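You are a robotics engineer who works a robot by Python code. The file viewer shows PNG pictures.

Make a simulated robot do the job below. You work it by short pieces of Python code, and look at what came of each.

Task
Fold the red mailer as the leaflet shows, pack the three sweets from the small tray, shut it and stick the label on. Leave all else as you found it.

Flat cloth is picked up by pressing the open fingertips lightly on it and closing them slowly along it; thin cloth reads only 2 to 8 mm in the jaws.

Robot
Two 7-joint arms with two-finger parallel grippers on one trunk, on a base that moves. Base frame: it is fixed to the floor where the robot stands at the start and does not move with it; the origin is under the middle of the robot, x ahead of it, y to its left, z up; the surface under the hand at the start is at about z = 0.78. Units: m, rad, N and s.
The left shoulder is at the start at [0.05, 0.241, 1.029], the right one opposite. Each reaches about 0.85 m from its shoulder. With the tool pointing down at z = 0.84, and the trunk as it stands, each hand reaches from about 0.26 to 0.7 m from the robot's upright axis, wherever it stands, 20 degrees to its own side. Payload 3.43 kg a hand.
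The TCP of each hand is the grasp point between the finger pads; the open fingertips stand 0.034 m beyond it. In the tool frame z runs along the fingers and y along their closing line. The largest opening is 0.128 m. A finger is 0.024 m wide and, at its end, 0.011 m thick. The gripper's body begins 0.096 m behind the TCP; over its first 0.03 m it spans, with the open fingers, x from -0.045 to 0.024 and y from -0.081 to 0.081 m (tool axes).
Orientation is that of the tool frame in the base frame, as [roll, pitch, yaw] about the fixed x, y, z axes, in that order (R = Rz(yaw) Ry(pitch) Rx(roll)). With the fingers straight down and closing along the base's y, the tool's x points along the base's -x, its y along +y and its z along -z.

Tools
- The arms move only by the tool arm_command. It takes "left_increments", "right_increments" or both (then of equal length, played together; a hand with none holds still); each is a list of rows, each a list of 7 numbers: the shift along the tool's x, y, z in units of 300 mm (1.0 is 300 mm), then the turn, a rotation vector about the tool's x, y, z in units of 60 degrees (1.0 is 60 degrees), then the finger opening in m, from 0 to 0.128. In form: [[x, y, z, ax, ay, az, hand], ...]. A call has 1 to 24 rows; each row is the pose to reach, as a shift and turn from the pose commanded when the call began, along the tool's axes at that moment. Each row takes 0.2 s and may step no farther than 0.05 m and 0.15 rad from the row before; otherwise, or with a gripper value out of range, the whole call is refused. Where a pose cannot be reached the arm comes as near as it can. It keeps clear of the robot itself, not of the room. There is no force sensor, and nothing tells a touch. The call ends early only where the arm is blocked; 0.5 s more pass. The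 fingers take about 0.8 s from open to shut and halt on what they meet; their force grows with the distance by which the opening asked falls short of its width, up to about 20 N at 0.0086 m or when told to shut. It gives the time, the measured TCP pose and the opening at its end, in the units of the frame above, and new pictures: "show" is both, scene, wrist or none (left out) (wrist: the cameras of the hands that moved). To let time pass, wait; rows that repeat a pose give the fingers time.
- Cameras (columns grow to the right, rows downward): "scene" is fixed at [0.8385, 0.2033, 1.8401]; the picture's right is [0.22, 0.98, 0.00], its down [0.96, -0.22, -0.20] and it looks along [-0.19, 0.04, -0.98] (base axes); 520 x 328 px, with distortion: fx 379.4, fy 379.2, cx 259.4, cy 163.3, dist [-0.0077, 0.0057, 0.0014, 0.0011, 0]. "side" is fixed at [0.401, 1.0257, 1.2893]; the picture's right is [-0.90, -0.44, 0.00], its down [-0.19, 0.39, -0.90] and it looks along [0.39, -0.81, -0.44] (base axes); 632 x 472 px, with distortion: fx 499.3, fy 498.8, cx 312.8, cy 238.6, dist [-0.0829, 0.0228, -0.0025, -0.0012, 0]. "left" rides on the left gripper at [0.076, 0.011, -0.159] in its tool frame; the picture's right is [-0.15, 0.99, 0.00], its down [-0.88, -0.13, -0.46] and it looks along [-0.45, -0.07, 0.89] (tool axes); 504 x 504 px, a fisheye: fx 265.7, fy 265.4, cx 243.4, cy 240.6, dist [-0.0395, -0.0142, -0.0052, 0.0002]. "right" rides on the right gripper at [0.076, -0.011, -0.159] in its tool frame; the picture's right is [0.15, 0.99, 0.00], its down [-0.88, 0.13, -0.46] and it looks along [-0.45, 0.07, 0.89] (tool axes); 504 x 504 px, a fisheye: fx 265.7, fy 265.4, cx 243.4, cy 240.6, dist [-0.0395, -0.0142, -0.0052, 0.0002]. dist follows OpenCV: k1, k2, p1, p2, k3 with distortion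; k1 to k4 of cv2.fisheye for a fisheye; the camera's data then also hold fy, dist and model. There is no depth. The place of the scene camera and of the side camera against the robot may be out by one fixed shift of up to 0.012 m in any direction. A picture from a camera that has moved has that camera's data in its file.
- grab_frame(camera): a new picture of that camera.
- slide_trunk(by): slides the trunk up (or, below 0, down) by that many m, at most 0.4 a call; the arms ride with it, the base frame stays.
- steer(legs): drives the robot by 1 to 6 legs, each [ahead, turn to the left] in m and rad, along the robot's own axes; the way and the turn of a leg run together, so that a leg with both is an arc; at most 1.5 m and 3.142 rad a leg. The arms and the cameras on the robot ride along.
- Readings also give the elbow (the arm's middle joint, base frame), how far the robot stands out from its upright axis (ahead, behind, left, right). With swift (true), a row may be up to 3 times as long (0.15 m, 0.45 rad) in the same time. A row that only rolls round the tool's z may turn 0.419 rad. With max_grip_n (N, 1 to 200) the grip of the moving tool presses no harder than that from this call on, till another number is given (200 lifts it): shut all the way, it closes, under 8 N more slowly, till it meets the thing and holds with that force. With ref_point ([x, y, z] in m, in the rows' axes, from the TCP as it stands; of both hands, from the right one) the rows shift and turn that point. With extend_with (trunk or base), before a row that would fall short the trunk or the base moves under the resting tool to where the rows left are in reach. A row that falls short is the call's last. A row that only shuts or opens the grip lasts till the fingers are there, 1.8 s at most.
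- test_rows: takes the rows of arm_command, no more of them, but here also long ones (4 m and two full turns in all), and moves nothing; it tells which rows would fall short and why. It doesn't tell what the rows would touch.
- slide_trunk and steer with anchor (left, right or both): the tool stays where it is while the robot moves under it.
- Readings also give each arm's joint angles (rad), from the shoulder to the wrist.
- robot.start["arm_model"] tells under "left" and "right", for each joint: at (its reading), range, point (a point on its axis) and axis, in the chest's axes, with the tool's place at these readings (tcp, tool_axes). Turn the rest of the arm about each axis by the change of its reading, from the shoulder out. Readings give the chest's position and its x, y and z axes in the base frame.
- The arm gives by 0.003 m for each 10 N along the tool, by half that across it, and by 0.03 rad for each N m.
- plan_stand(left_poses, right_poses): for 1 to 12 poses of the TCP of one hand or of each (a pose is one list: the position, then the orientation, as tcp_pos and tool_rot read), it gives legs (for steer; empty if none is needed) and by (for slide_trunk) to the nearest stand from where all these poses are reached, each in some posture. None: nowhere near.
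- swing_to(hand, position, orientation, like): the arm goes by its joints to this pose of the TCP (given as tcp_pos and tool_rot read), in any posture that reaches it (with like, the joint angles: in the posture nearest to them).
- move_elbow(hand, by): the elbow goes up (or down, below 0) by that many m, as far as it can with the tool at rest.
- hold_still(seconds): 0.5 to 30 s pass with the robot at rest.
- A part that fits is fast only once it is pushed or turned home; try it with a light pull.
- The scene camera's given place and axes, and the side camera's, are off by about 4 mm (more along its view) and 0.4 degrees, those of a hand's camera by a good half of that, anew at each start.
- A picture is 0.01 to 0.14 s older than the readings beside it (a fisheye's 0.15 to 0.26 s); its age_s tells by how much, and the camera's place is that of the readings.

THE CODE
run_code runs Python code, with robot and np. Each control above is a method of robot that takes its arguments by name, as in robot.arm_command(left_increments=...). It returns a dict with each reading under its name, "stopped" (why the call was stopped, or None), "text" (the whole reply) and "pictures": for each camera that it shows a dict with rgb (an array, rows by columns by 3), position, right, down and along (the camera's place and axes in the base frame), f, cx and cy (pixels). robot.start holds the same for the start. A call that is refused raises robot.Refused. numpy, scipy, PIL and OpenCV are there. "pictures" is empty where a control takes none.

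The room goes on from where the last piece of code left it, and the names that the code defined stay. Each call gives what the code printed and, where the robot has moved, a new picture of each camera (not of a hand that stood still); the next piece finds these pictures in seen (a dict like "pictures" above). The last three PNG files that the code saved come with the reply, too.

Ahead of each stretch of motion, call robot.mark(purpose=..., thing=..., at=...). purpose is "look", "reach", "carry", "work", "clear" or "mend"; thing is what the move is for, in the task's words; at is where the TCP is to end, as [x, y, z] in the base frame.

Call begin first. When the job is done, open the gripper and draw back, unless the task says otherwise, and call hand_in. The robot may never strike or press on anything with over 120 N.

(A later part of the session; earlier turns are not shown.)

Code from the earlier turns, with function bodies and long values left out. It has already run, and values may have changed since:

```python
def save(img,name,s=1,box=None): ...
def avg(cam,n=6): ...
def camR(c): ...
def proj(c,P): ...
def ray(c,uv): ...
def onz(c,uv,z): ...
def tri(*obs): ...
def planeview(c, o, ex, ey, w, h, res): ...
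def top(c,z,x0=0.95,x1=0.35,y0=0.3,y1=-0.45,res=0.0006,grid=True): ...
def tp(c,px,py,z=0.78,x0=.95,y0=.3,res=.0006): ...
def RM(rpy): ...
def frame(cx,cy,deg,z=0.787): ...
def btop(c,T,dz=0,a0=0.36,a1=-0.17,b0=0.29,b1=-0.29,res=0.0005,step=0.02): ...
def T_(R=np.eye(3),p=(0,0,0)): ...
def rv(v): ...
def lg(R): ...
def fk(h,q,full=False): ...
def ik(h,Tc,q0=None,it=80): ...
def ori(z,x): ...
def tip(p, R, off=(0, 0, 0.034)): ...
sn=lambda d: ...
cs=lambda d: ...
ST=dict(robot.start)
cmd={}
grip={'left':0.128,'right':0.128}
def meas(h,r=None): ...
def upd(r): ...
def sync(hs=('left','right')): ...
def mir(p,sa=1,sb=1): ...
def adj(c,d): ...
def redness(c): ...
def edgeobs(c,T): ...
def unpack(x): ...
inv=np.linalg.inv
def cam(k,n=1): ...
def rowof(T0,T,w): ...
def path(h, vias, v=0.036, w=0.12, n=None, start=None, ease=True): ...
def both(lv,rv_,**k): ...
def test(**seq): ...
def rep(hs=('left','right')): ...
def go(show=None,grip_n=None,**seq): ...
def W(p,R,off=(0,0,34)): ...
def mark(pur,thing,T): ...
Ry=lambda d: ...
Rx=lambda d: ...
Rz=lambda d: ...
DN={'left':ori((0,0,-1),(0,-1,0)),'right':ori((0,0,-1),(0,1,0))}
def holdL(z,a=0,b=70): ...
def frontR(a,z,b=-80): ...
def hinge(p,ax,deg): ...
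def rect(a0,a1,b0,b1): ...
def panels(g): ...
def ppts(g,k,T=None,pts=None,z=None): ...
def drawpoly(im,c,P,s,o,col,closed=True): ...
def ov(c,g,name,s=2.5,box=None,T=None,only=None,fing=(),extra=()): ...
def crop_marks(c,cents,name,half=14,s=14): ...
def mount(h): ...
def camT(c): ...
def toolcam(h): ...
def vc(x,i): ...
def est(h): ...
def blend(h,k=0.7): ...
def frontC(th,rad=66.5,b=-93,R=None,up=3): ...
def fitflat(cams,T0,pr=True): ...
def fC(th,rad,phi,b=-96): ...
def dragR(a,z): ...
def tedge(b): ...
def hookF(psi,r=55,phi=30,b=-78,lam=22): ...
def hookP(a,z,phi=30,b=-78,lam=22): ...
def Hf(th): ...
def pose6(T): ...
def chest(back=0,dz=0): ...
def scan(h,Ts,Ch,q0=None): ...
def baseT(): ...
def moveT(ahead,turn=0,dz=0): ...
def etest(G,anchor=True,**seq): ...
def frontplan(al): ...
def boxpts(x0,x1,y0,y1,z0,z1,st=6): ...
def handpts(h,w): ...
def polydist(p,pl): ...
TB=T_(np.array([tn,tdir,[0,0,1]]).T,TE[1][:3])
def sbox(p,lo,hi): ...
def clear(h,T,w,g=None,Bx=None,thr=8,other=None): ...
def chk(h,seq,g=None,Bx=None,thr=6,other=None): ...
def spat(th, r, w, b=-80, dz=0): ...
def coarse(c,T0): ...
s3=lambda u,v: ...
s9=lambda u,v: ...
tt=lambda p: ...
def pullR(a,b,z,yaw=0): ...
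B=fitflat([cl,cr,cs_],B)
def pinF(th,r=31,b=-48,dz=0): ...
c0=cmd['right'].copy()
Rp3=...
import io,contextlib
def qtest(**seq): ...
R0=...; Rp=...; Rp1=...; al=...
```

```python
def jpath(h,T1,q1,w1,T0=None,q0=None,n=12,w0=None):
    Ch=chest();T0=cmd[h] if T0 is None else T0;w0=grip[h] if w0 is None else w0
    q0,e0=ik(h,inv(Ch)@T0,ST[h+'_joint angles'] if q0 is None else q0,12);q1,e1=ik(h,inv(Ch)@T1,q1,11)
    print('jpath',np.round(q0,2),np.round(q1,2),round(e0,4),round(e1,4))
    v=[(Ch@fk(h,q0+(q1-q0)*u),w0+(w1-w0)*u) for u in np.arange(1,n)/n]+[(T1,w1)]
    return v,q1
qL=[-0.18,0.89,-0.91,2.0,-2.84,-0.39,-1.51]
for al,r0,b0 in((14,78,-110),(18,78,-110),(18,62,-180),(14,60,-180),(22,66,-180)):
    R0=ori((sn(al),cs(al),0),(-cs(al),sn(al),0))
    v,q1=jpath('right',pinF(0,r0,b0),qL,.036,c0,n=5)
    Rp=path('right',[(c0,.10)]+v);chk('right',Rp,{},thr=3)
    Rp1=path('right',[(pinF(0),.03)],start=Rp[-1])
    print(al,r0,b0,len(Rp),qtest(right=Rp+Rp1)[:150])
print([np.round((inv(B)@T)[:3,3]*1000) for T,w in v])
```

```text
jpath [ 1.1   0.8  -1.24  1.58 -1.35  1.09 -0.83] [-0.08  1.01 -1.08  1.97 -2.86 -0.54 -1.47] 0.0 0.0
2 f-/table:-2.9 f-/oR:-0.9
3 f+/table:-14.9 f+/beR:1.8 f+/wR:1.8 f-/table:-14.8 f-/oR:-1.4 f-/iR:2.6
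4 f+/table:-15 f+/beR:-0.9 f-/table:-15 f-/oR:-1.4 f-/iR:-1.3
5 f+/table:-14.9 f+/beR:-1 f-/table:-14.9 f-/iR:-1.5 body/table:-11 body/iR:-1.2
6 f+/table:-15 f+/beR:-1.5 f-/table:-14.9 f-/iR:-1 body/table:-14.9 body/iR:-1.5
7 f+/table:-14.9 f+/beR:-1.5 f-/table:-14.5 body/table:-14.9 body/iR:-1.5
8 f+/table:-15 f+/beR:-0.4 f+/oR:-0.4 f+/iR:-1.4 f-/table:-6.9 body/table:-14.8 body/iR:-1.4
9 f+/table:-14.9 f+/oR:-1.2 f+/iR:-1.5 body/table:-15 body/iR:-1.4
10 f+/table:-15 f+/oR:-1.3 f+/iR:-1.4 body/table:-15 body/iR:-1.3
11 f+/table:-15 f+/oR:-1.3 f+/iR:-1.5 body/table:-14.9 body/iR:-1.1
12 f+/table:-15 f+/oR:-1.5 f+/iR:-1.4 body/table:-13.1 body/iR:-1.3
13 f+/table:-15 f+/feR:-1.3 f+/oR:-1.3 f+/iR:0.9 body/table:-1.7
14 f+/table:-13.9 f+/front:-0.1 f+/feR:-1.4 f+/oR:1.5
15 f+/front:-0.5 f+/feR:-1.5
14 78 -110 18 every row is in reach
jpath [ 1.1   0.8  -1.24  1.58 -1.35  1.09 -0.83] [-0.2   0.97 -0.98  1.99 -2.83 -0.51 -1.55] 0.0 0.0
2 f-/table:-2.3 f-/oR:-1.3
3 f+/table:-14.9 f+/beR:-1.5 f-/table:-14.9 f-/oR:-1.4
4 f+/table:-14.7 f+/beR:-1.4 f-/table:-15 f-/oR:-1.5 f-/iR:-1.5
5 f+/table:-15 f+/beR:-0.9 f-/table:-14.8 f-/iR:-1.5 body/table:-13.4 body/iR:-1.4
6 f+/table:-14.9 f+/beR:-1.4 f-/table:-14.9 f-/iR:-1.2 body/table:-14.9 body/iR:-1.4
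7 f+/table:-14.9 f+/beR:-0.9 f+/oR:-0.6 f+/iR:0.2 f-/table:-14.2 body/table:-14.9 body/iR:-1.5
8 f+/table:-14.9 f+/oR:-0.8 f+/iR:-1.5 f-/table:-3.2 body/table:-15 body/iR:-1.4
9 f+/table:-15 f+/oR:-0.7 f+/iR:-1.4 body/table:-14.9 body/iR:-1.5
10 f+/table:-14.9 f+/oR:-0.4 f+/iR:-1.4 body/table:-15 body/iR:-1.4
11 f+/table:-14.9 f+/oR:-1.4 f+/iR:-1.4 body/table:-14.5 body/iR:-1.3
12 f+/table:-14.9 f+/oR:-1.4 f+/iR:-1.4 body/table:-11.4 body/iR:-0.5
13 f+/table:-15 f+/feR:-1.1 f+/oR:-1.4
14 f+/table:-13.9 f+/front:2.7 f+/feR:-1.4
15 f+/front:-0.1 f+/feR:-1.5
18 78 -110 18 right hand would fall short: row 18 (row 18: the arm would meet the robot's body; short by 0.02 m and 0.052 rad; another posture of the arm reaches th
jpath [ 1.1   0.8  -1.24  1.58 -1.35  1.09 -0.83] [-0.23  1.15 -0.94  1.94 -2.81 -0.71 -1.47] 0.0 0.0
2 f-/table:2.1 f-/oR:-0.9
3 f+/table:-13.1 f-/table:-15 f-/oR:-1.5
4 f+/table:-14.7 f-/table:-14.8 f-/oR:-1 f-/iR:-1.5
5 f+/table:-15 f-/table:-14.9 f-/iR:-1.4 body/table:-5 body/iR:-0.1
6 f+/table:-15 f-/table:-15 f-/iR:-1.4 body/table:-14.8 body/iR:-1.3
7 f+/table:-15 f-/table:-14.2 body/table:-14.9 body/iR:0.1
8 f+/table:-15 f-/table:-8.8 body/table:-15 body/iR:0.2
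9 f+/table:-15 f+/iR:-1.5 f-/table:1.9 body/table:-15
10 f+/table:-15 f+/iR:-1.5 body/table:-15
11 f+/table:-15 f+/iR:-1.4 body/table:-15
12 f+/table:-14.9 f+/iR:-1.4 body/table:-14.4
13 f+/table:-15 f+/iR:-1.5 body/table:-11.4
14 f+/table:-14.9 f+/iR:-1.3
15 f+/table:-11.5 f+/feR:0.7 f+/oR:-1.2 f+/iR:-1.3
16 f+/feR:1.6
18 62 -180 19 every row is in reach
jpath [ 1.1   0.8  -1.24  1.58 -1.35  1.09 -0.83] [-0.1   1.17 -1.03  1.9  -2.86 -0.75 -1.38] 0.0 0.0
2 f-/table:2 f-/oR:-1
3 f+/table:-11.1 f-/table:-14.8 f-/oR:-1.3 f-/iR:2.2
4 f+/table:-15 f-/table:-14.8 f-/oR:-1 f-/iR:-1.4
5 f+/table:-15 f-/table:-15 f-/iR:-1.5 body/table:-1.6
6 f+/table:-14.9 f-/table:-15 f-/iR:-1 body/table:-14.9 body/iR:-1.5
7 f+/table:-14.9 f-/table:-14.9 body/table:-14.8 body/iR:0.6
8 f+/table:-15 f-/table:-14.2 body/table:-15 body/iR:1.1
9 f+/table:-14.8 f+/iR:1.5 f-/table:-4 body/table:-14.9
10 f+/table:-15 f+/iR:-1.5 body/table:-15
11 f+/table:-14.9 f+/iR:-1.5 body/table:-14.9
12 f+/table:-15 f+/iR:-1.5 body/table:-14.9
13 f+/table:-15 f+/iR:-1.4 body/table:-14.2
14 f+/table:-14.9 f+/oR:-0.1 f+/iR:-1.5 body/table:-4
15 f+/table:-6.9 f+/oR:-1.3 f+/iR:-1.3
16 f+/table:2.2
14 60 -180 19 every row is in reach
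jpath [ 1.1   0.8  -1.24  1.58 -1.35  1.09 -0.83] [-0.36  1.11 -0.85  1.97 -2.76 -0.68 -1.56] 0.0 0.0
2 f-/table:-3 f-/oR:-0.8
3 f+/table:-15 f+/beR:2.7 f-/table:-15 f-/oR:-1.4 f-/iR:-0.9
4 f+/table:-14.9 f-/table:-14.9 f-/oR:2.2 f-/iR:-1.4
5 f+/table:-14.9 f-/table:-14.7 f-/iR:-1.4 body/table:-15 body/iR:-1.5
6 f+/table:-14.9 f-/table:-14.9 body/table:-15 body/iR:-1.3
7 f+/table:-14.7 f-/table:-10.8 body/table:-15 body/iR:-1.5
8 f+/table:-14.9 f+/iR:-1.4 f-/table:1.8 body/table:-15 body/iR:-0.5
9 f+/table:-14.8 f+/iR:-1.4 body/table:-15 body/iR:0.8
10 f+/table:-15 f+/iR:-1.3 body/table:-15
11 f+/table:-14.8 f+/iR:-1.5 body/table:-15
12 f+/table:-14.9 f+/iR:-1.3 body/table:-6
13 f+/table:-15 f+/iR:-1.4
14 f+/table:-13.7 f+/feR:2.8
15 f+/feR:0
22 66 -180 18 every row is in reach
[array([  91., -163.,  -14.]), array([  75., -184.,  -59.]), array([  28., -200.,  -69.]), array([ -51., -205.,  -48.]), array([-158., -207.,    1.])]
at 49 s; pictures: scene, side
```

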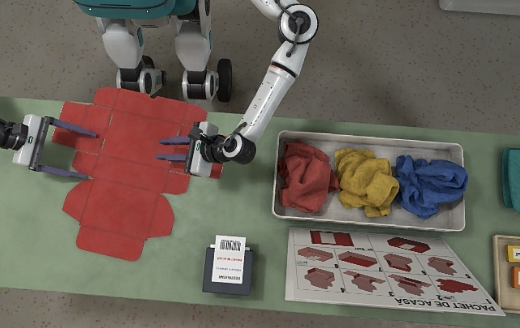

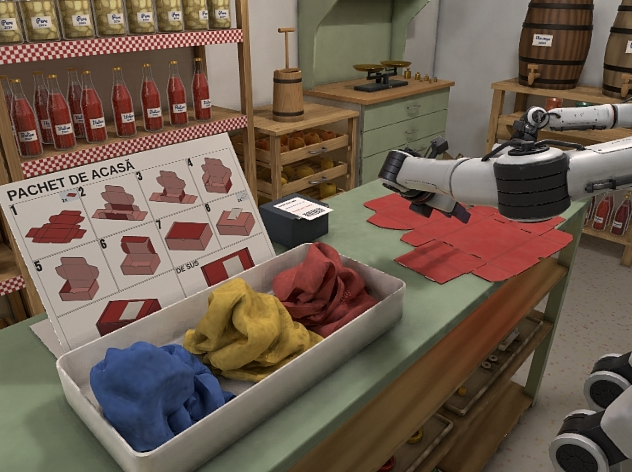

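```python
al=14;R0=ori((sn(al),cs(al),0),(-cs(al),sn(al),0))
Tf=pinF(0,80,-110)
v,q1=jpath('right',Tf,qL,.036,c0,n=5)
for prof in ([(20,-130,60),(-50,-125,62),(-115,-125,50),(-158,-120,22)],[(30,-130,70),(-40,-140,70),(-110,-135,55),(-160,-125,25)],[(10,-130,55),(-65,-125,55),(-135,-120,35),(-162,-115,8)]):
    vv=[(B@tip(p,(inv(B)@T)[:3,:3]),w) for (T,w),p in zip(v,prof)]+[v[-1]]
    Rp=path('right',[(c0,.10)]+vv);chk('right',Rp,{},thr=8)
    Rp1=path('right',[(pinF(0,31,-52),.03)],start=Rp[-1])
    Rp3=[(pinF(t,31,-52),0) for t in range(8,120,8)]
    t=qtest(right=Rp+Rp1);print(len(Rp),t[:150])
    if 'every' in t: print(qtest(right=Rp[1::2]+Rp1[-1:]+Rp3));break
```

```text
jpath [ 1.1   0.8  -1.24  1.58 -1.35  1.09 -0.83] [-0.08  1.01 -1.08  1.97 -2.86 -0.54 -1.47] 0.0 0.0
10 f-/feR:7
18 right hand would fall short: row 9, 10, 11, 12, 13, 14, 15, 16, 17, 18, 19, 20, 21 (row 9: joint 4 at its end (1 is at the shoulder); short by 0.019 m
18 right hand would fall short: row 9, 10, 11, 12, 14, 15, 16, 17, 18, 19, 20, 21 (row 9: joint 4 at its end (1 is at the shoulder); short by 0.018 m and
8 f-/feR:6.9
18 right hand would fall short: row 8, 9, 10, 11, 12, 13, 14, 15, 16, 17, 18, 19 (row 8: joint 4 at its end (1 is at the shoulder); short by 0.004 m and
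at 49 s; pictures: scene, side
```

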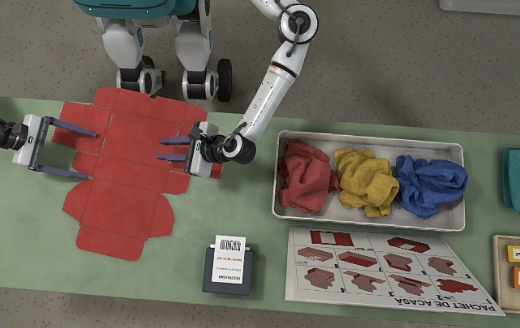

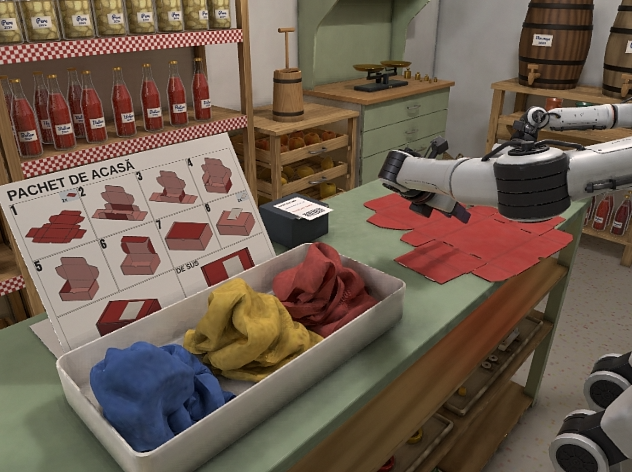

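```python
import time
rng=np.random.default_rng(0);t0=time.time();good=[]
def RA(th,al,pit=0): return Ry(th)@ori((sn(al)*cs(pit),cs(al)*cs(pit),-sn(pit)),(-cs(al),sn(al),0))
for it in range(60):
    al=rng.choice([14,18]);R0=RA(0,al);b0=rng.choice([-180,-120]);r0=64 if b0==-180 else 78
    p=dict(th1=rng.uniform(35,75),al1=rng.uniform(15,45),a1=rng.uniform(-140,-90),b1=rng.uniform(-170,-80),th2=rng.uniform(5,40),al2=rng.uniform(15,40),pit2=rng.uniform(0,15))
    Rp=path('right',[(c0,.10),(B@tip((p['a1'],p['b1'],52),RA(p['th1'],p['al1'])),.05),(B@tip((-68.5-r0-24,b0-6,8),RA(p['th2'],p['al2'],p['pit2'])),.04),(pinF(0,r0,b0),.036)])
    Rp1=path('right',[(pinF(0,31,-52),.03)],start=Rp[-1])
    t=qtest(right=Rp+Rp1)
    if 'every' in t: good.append((al,b0,r0,p,Rp,Rp1));print(al,b0,len(Rp),{k:round(v) for k,v in p.items()})
    if time.time()-t0>50 or len(good)>4: break
print(it,time.time()-t0)
```

```text
14 -180 21 {'th1': 73, 'al1': 30, 'a1': -119, 'b1': -114, 'th2': 40, 'al2': 39, 'pit2': 7}
14 -180 18 {'th1': 47, 'al1': 33, 'a1': -112, 'b1': -97, 'th2': 25, 'al2': 22, 'pit2': 6}
14 -180 19 {'th1': 52, 'al1': 30, 'a1': -91, 'b1': -100, 'th2': 16, 'al2': 22, 'pit2': 13}
14 -120 18 {'th1': 42, 'al1': 27, 'a1': -94, 'b1': -119, 'th2': 25, 'al2': 20, 'pit2': 8}
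18 -180 20 {'th1': 68, 'al1': 26, 'a1': -124, 'b1': -81, 'th2': 32, 'al2': 27, 'pit2': 6}
31 14.250824928283691
at 49 s; pictures: scene, side
```

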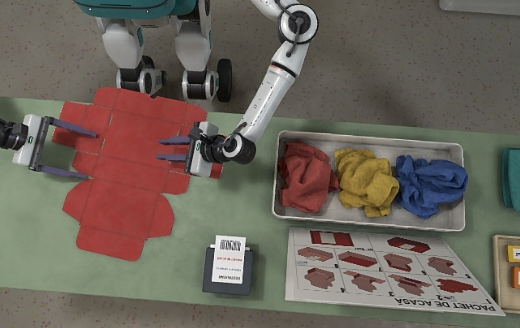

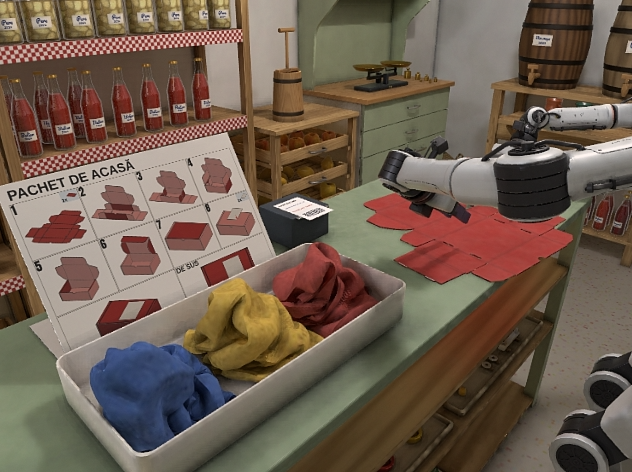

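```python
for i,(al,b0,r0,p,Rp,Rp1) in enumerate(good):
    R0=RA(0,al);print('--',i);chk('right',Rp,{},thr=8)
    Rp3=[(pinF(t,31,-52),0) for t in range(8,120,8)]
    print(qtest(right=Rp[1::2]+Rp1[-1:]+Rp3)[:100])
```

```text
-- 0
every row is in reach
-- 1
every row is in reach
-- 2
every row is in reach
-- 3
10 f-/feR:7.1
every row is in reach
-- 4
every row is in reach
at 49 s; pictures: scene, side
```

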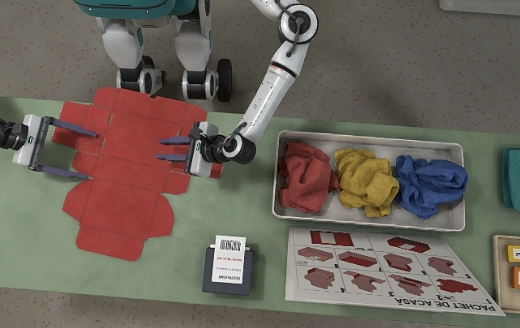

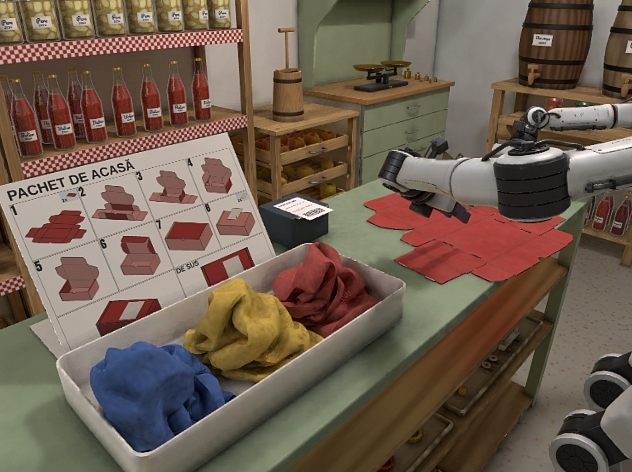

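```python
al,b0,r0,p,Rp,Rp1=good[3];R0=RA(0,al)
mark('reach','red mailer: front wall',Rp1[-1][0])
r=go(right=Rp+Rp1)
cl,cr=cam('left',2),cam('right',3)
ov(cl,{},'b.png',4,(180,30,480,250),fing=('right',),only=('front','feR'))
```

```text
right tcp [-118.   -82.9    0.6] err [ 1.2 -1.3 -0.9] rot [ 0.   0.1 -0.2] w 0.0301 q [ 0.3   0.88 -1.37  1.87 -2.56 -0.47 -1.64] elb [-242. -564.  151.]
at 54 s; pictures: scene, right, side, b.png
```

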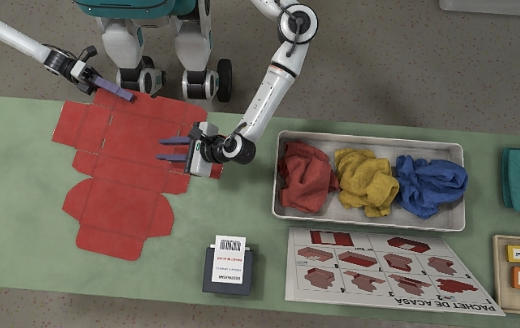

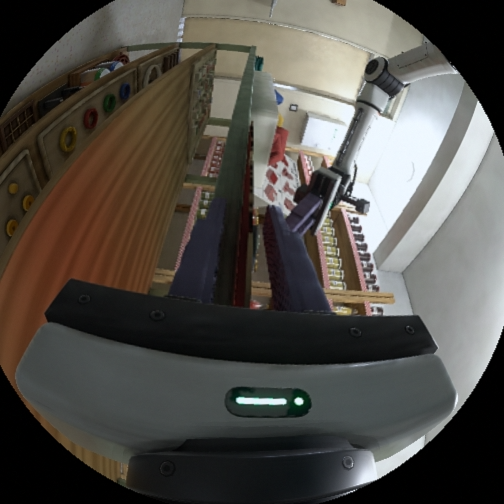

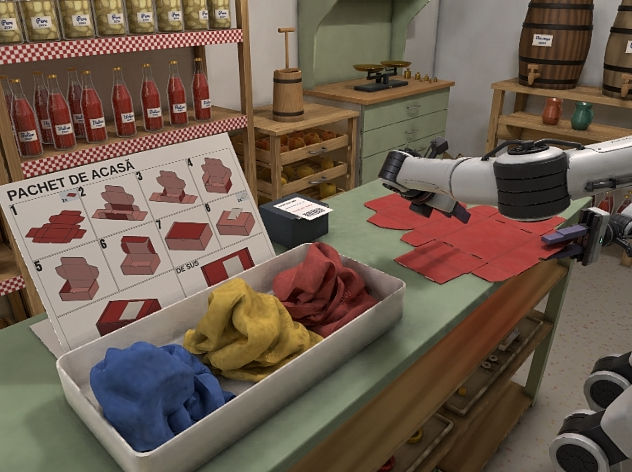

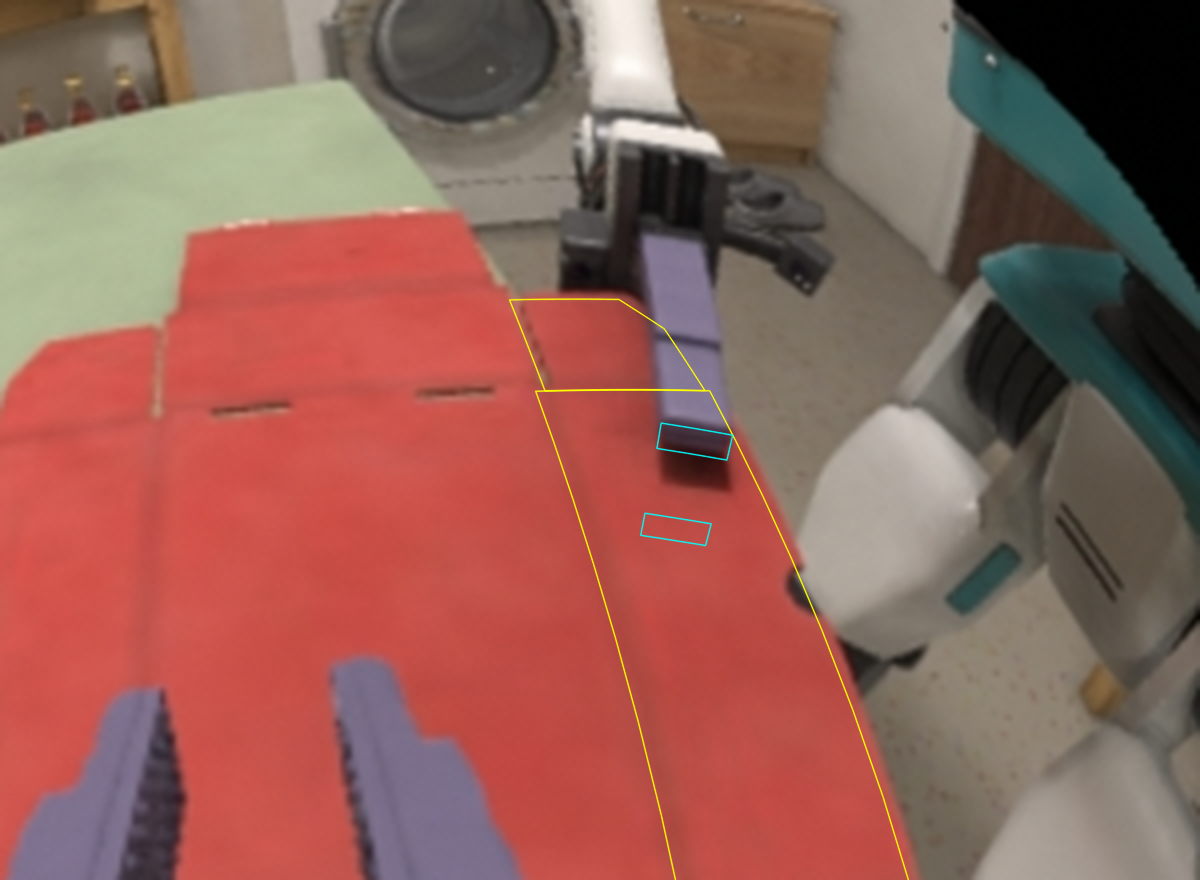

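```python
B=fitflat([cl,cam('scene',2)],B);blend('right',0.5)
G0=inv(B)@cmd['right'];G0[2,3]=0.002;print(np.round((G0@[-.012,0,.0335,1])*1000,1))
def foldF(th): return B@Hf(th)@G0
mark('work','red mailer: fold the front wall up',foldF(56))
r=go(right=[(foldF(0),0.0)])
print(ST['right_gripper_width'])
r=go(right=[(foldF(t),0) for t in(3,9,16,24,32,40,47,53,56)])
cl,cr=cam('left',2),cam('right',2)
ov(cl,{'front':56},'b.png',3,(0,0,504,340),fing=('right',))
```

```text
n [32, 77] shift [-1.4  0.4] yaw -0.32 [ 0.   0.1  0.3  0.2 -0.1  0.   0.  -0.  -0.1 -0.   0.1 -0. ]
blend right [ 1.3 -1.5 -1.2]
[ -97.1  -53.7    2.  1000. ]
right tcp [-116.3  -85.4    1.1] err [ 0.4 -2.  -0.9] rot [ 0.   0.1 -0.2] w 0.0024 q [ 0.3   0.88 -1.37  1.88 -2.56 -0.47 -1.64] elb [-238. -566.  151.]
0.0024
right tcp [-93.8 -84.5  42.9] err [ 1.3 -1.1  1.1] rot [-0.1 -0.6  0.2] w 0.0029 q [ 0.8   1.   -1.7   2.07 -2.25 -0.23 -0.73] elb [-170. -576.  224.]
at 58 s; pictures: scene, right, side, b.png
```

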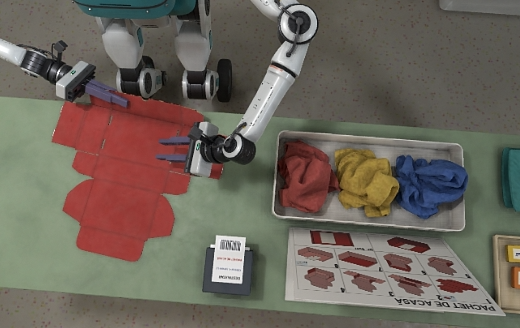

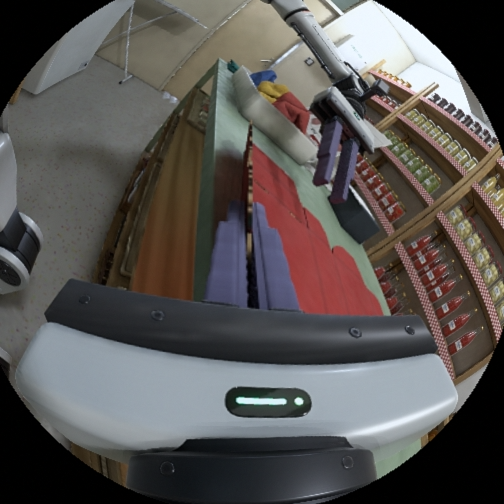

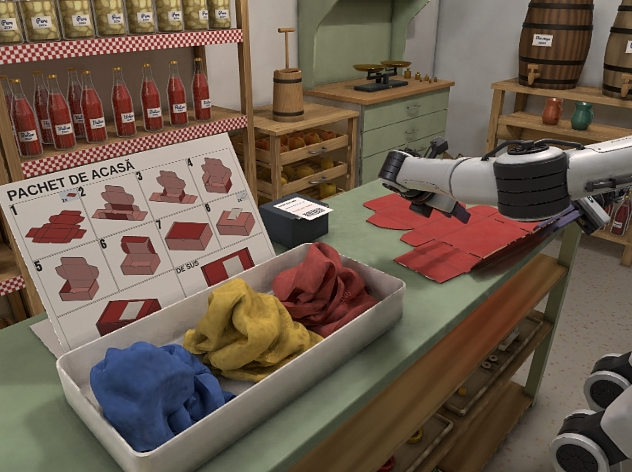

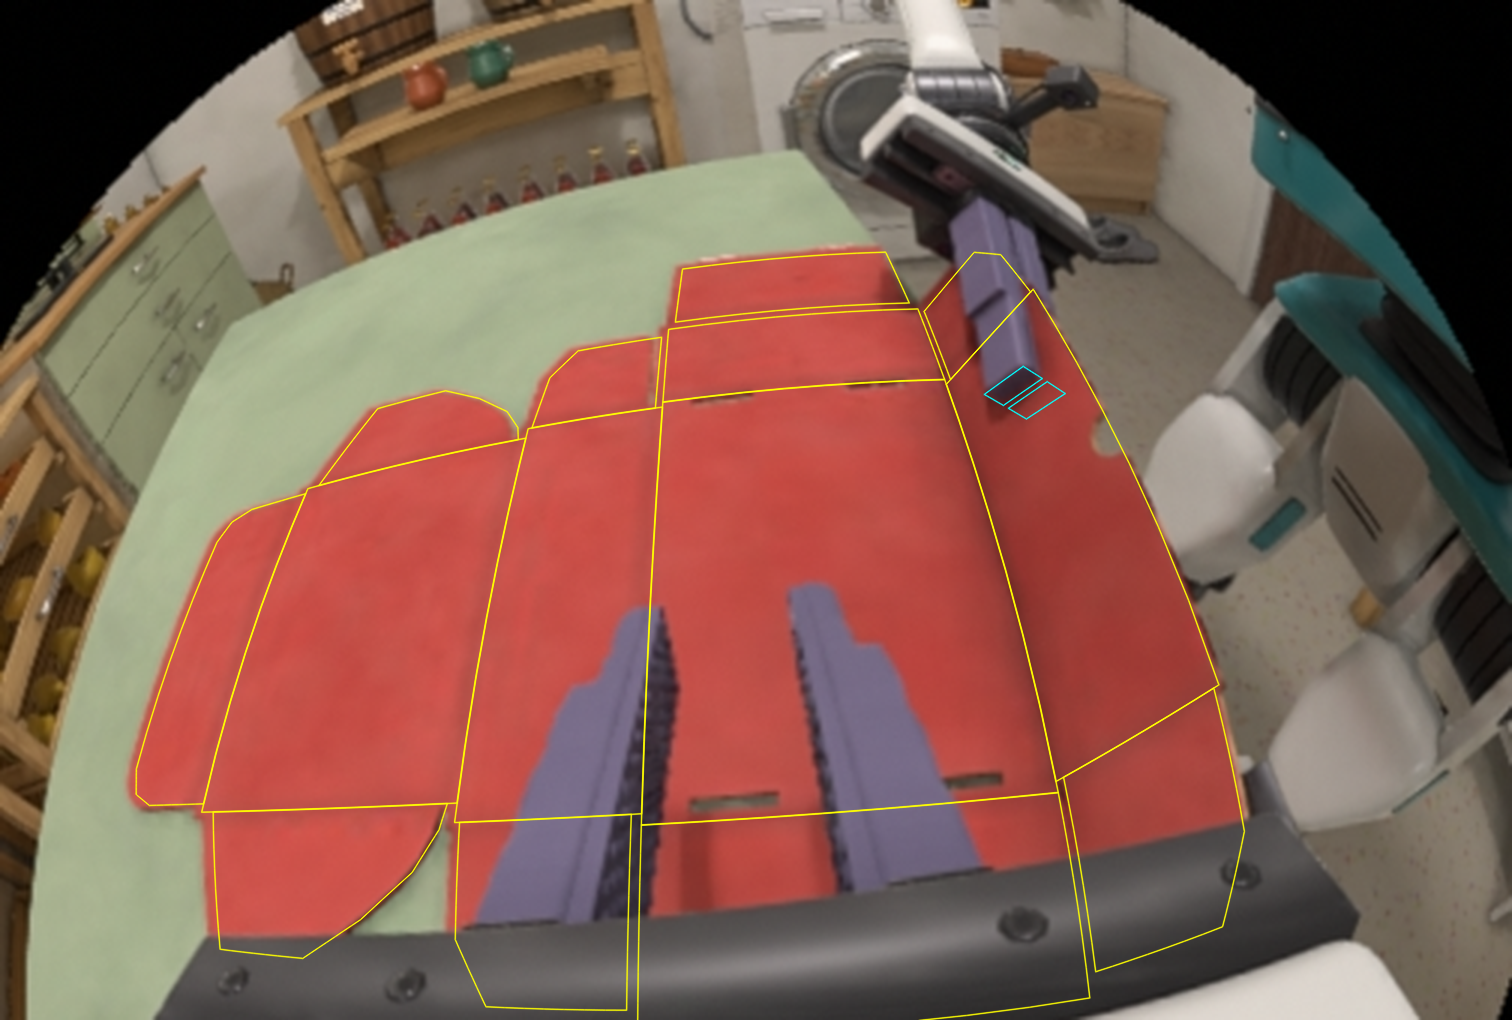

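```python
for t in(108,112,116): print(t,clear('right',foldF(t),0.003,{'front':t},thr=15))
Rp=[(foldF(t),0) for t in(60,67,75,83,91,99,106,111,113)]
test(right=Rp)
mark('work','red mailer: fold the front wall up',foldF(90))
r=go(right=Rp)
cl=cam('left',2);ov(cl,{'front':113},'a.png',2.5,(0,0,504,340),fing=('right',))
r=go(right=[(foldF(t),0) for t in(109,102,95,91,90)])
cl,cr=cam('left',2),cam('right',2)
ov(cl,{'front':90},'b.png',2.5,(0,0,504,340),fing=('right',))
```

```text
108 [('f+', 'front', np.float64(1.0)), ('f+', 'feR', np.float64(1.0)), ('f-', 'front', np.float64(-0.0)), ('f-', 'feR', np.float64(-0.0)), ('body', 'feR', np.float64(12.2))]
112 [('f+', 'front', np.float64(1.0)), ('f+', 'feR', np.float64(1.0)), ('f-', 'front', np.float64(-0.0)), ('f-', 'feR', np.float64(-0.0)), ('body', 'table', np.float64(14.9)), ('body', 'feR', np.float64(12.2)), ('body', 'oR', np.float64(14.7)), ('body', 'iR', np.float64(11.9))]
116 [('f+', 'front', np.float64(1.0)), ('f+', 'feR', np.float64(1.0)), ('f-', 'front', np.float64(-0.0)), ('f-', 'feR', np.float64(-0.0)), ('body', 'table', np.float64(8.6)), ('body', 'feR', np.float64(12.2)), ('body', 'oR', np.float64(8.8)), ('body', 'iR', np.float64(5.5))]
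TEST 9 every row is in reach
right tcp [-48.8 -84.2  46.8] err [ 0.4 -0.8  1.1] rot [-0.1 -0.3  0.1] w 0.0027 q [ 1.51  0.75 -2.4   1.82 -2.32 -0.62  0.68] elb [ -74. -509.  320.]
right tcp [-68.5 -83.2  51.3] err [-0.5  0.2  1.6] rot [-0.   0.   0.2] w 0.0027 q [ 1.35  0.89 -2.2   1.97 -2.31 -0.41  0.17] elb [-102. -546.  293.]
at 61 s; pictures: scene, right, side, a.png, b.png
```

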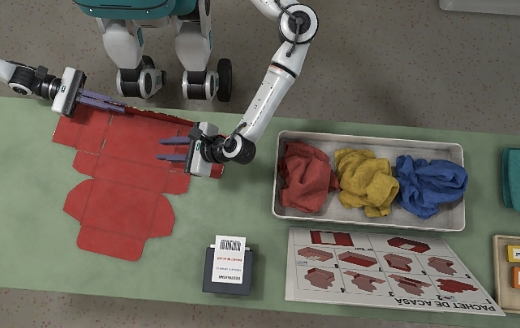

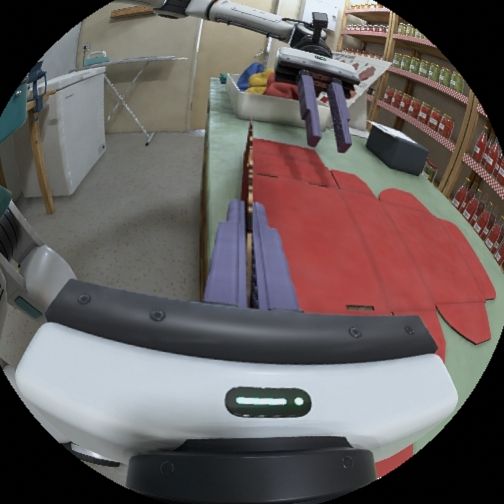

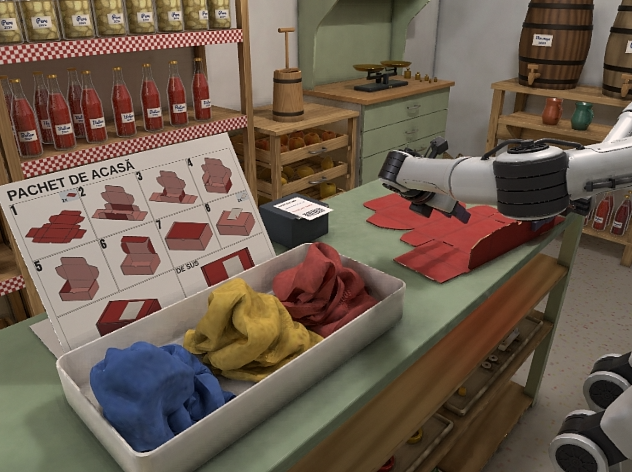

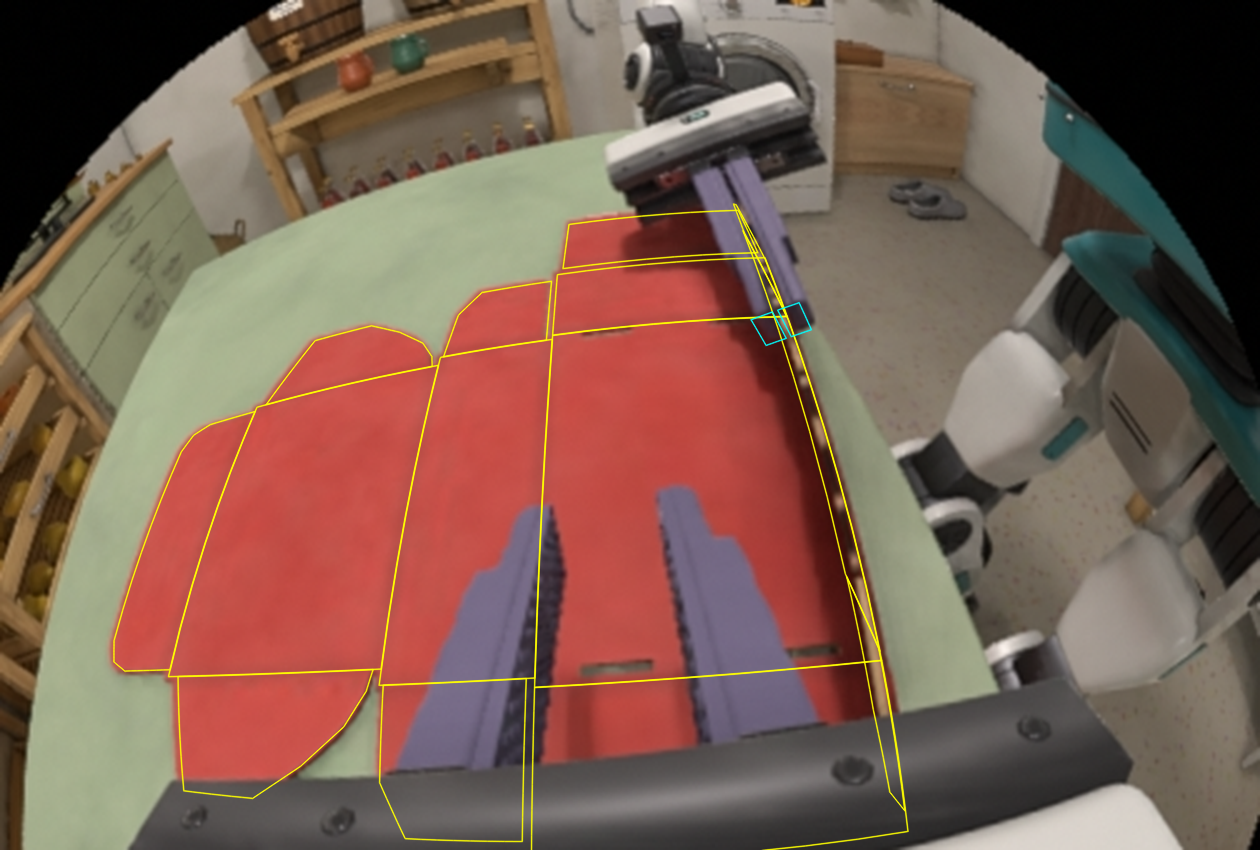

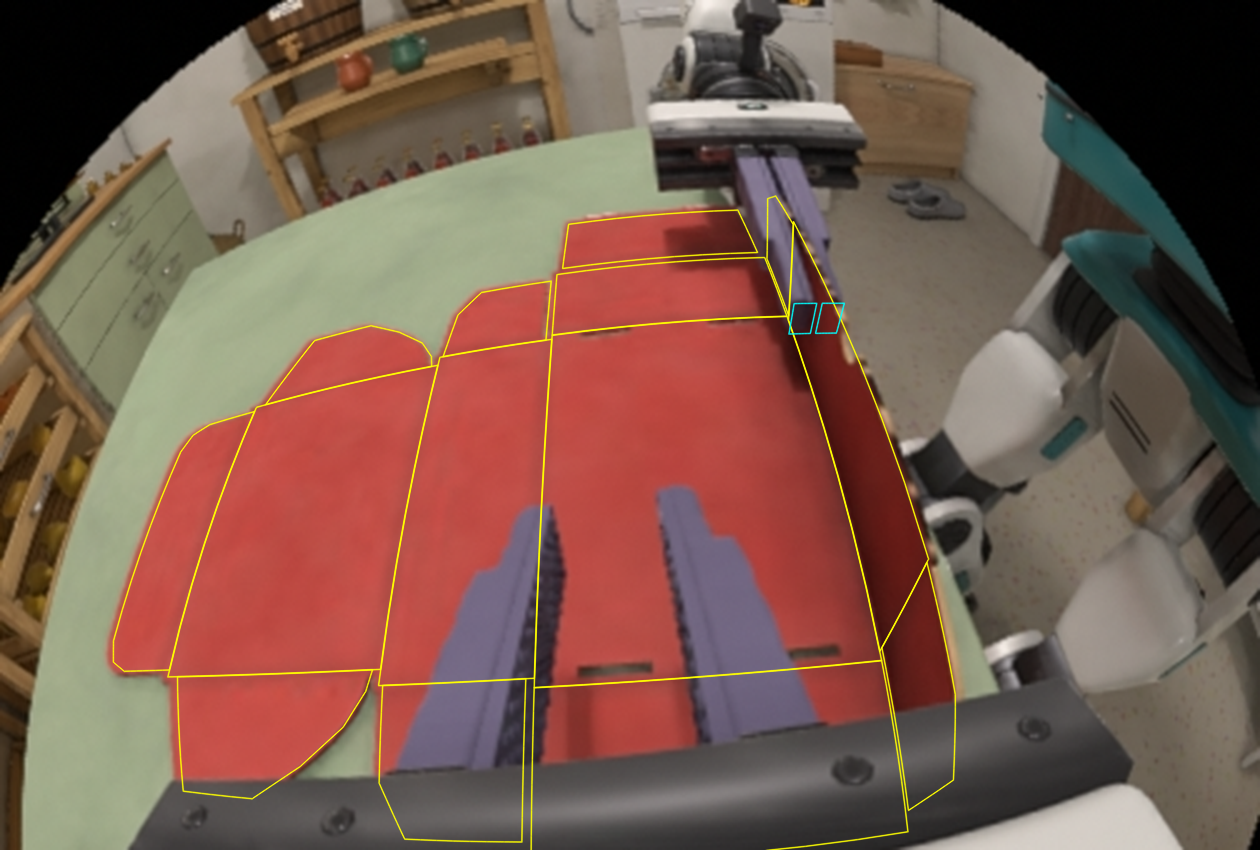

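```python
def Hb(th):
    M=hinge((68.5,0,1.5),(0,-1,0),th);M[:3,3]/=1000;return M
def lerpT(A,C,u): return T_(A[:3,:3]@rv(u*lg(A[:3,:3].T@C[:3,:3])),A[:3,3]*(1-u)+C[:3,3]*u)
B1=TB@T_(p=(.104,.045,0));B1[2,3]=B[2,3]
aB=18;RB0=ori((-sn(aB),-cs(aB),0),(cs(aB),-sn(aB),0))
def GB(r=28,b=52): return tip((68.5+r,b,1.5),RB0,(-0.012,0,0.0335))
N=16;ss=lambda u:(lambda v:v*v*(3-2*v))(np.clip(u,0,1))
Bs=[];Rp=[]
for i in range(1,N+1):
    u=i/N;M=lerpT(B,B1,ss(u/0.8));M[2,3]+=0.004*np.sin(np.pi*u);M=M@Hf(-48*ss((u-.25)/.75));Bs.append(M);Rp.append((M@Hf(90)@G0,0))
Bt=B1@Hf(-42)
Lp=path('left',[(B1@tip((45,205,130),Ry(22)@Rx(-66)@DN['left']),.05),(Bt@GB(76,195),.06)],n=N)
chk('right',Rp,None,thr=10);chk('left',Lp,{'front':90},Bs,thr=15,other=Rp)
test(left=Lp,right=Rp)
# look ahead: pinch and fold
Lg=path('left',[(Bt@GB(),.04)],start=Lp[-1])
Lf=[(B1@Hf(-42*(1-u))@Hb(118*u)@GB(),0) for u in np.linspace(0.1,1,10)];Rf=[(B1@Hf(90-42*(1-u))@G0,0) for u in np.linspace(0.1,1,10)]
test(left=Lp[1::2]+Lg+Lf,right=Rp[1::2]+[Rp[-1]]*len(Lg)+Rf)
chk('left',Lf[-1:],{'front':90,'back':118},B1,thr=15,other=Rf[-1]);chk('right',Rf[-1:],{'front':90,'back':118},B1,thr=15)
```

```text
13 body/table:8.6
14 body/table:6.3
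15 body/table:4.9
13 body/leaflet:8.6
14 body/leaflet:1.1
15 body/leaflet:1.9
TEST 16 left hand would fall short: row 15, 16 (row 15: joint 6 at its end (1 is at the shoulder); short by 0.009 m and 0.052 rad; the last pose is in reach with the trunk moved by -0.1 m; with extend_with the robot looks for a place from which the rows are in reach)
TEST 23 left hand would fall short: row 8, 9 (row 8: joint 6 at its end (1 is at the shoulder); short by 0.018 m and 0.087 rad; another posture of the arm reaches the last pose; with extend_with the robot looks for a place from which the rows are in reach)
0 f+/back:-1.5 f+/lid:-0.6 f+/beL:-1.5 f+/wL:2.2 f-/back:-1.5 f-/lid:-0.6 f-/beL:-1.5 f-/wL:2.2 body/table:14.6 body/feL:14.6 body/beL:11.7 body/oL:11.9 body/iL:11.6
0 f+/front:-1 f+/feR:-1 f-/front:-1 f-/feR:-1 body/feR:12.2
at 61 s; pictures: scene, side
```

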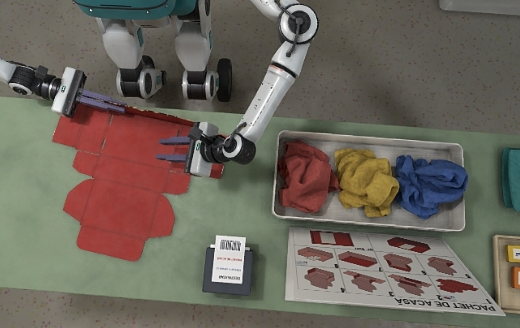

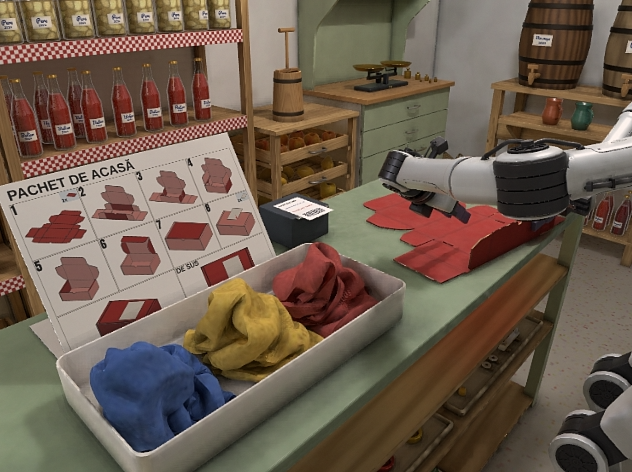

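```python
for y1,aB,tau in((0.0,14,42),(-0.01,14,50),(-0.02,12,50)):
    B1=TB@T_(p=(.104,y1,0));B1[2,3]=B[2,3]
    RB0=ori((-sn(aB),-cs(aB),0),(cs(aB),-sn(aB),0))
    Bs=[];Rp=[]
    for i in range(1,N+1):
        u=i/N;M=lerpT(B,B1,ss(u/0.8));M[2,3]+=0.004*np.sin(np.pi*u);M=M@Hf(-(tau+5)*ss((u-.25)/.75));Bs.append(M);Rp.append((M@Hf(90)@G0,0))
    Bt=B1@Hf(-tau)
    Lp=path('left',[(B1@tip((35,205,135),Ry(22)@Rx(-68)@DN['left']),.05),(Bt@GB(60,190),.06)],n=N)
    print(y1,aB,tau);chk('right',Rp,None,thr=10);chk('left',Lp,{'front':90},Bs,thr=15,other=Rp)
    test(left=Lp,right=Rp)
    Lg=path('left',[(Bt@GB(),.04)],start=Lp[-1])
    Lf=[(B1@Hf(-tau*(1-u))@Hb(114*u)@GB(),0) for u in np.linspace(0.1,1,10)];Rf=[(B1@Hf(90-tau*(1-u))@G0,0) for u in np.linspace(0.1,1,10)]
    t=test(left=Lp[1::2]+Lg+Lf,right=Rp[1::2]+[Rp[-1]]*len(Lg)+Rf)
    chk('left',Lf[-1:],{'front':90,'back':114},B1,thr=15,other=Rf[-1])
    if 'every' in t['text']: break
```

```text
0.0 14 42
13 body/table:9.2
14 body/table:6.9
15 body/table:5.5
TEST 16 every row is in reach
TEST 23 every row is in reach
0 f+/back:-1.5 f+/lid:3.5 f+/beL:-1.5 f+/wL:6.6 f-/back:-1.5 f-/lid:3.5 f-/beL:-1.5 f-/wL:6.6 body/table:12.1 body/beL:10.7 body/oL:11.2 body/iL:9
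at 61 s; pictures: scene, side
```

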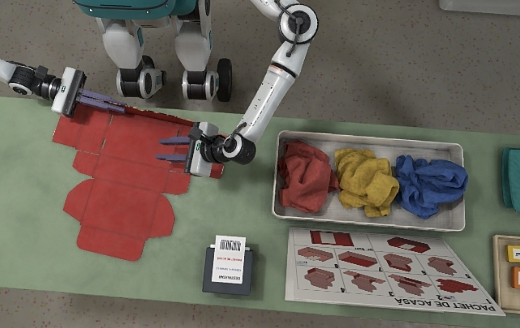

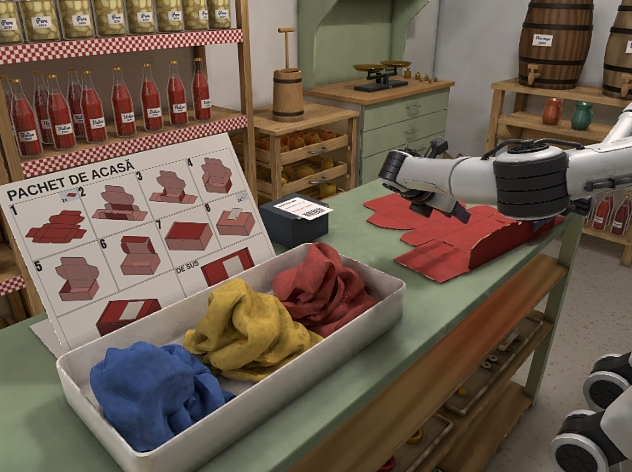

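```python
B1=TB@T_(p=(.100,0.0,0));B1[2,3]=B[2,3]
Bs=[];Rp=[]
for i in range(1,N+1):
    u=i/N;M=lerpT(B,B1,ss(u/0.8));M[2,3]+=0.004*np.sin(np.pi*u);M=M@Hf(-(tau+5)*ss((u-.25)/.75));Bs.append(M);Rp.append((M@Hf(90)@G0,0))
Bt=B1@Hf(-tau)
Lp=path('left',[(B1@tip((35,215,135),Ry(22)@Rx(-68)@DN['left']),.05),(Bt@GB(60,195),.06)],n=N)
mark('carry','red mailer: tip it up for the back wall',Rp[-1][0])
r=go(left=Lp,right=Rp);B=B1
cl,cr,cd=cam('left',2),cam('right',2),cam('side',2)
ov(cr,{'front':90},'a.png',2.5,(0,0,504,340),T=Bt,fing=('left',))
ov(cl,{'front':90},'b.png',2.5,(0,0,504,340),T=Bt)
```

```text
left tcp [ 74.6 140.6 144.6] err [ 1.5  2.2 -2. ] rot [-0.3  0.1  0.4] w 0.0598 q [ 1.26  0.56 -1.56  0.6  -0.22  1.69 -1.04] elb [-198.  312.  269.]
right tcp [ -75.8 -194.    35.3] err [-0.4  1.2  0.5] rot [-0.1  0.   0.1] w 0.0027 q [ 1.27  1.17 -2.25  1.9  -2.66 -0.72 -0.48] elb [-165. -605.  302.]
at 65 s; pictures: scene, right, left, side, a.png, b.png
```

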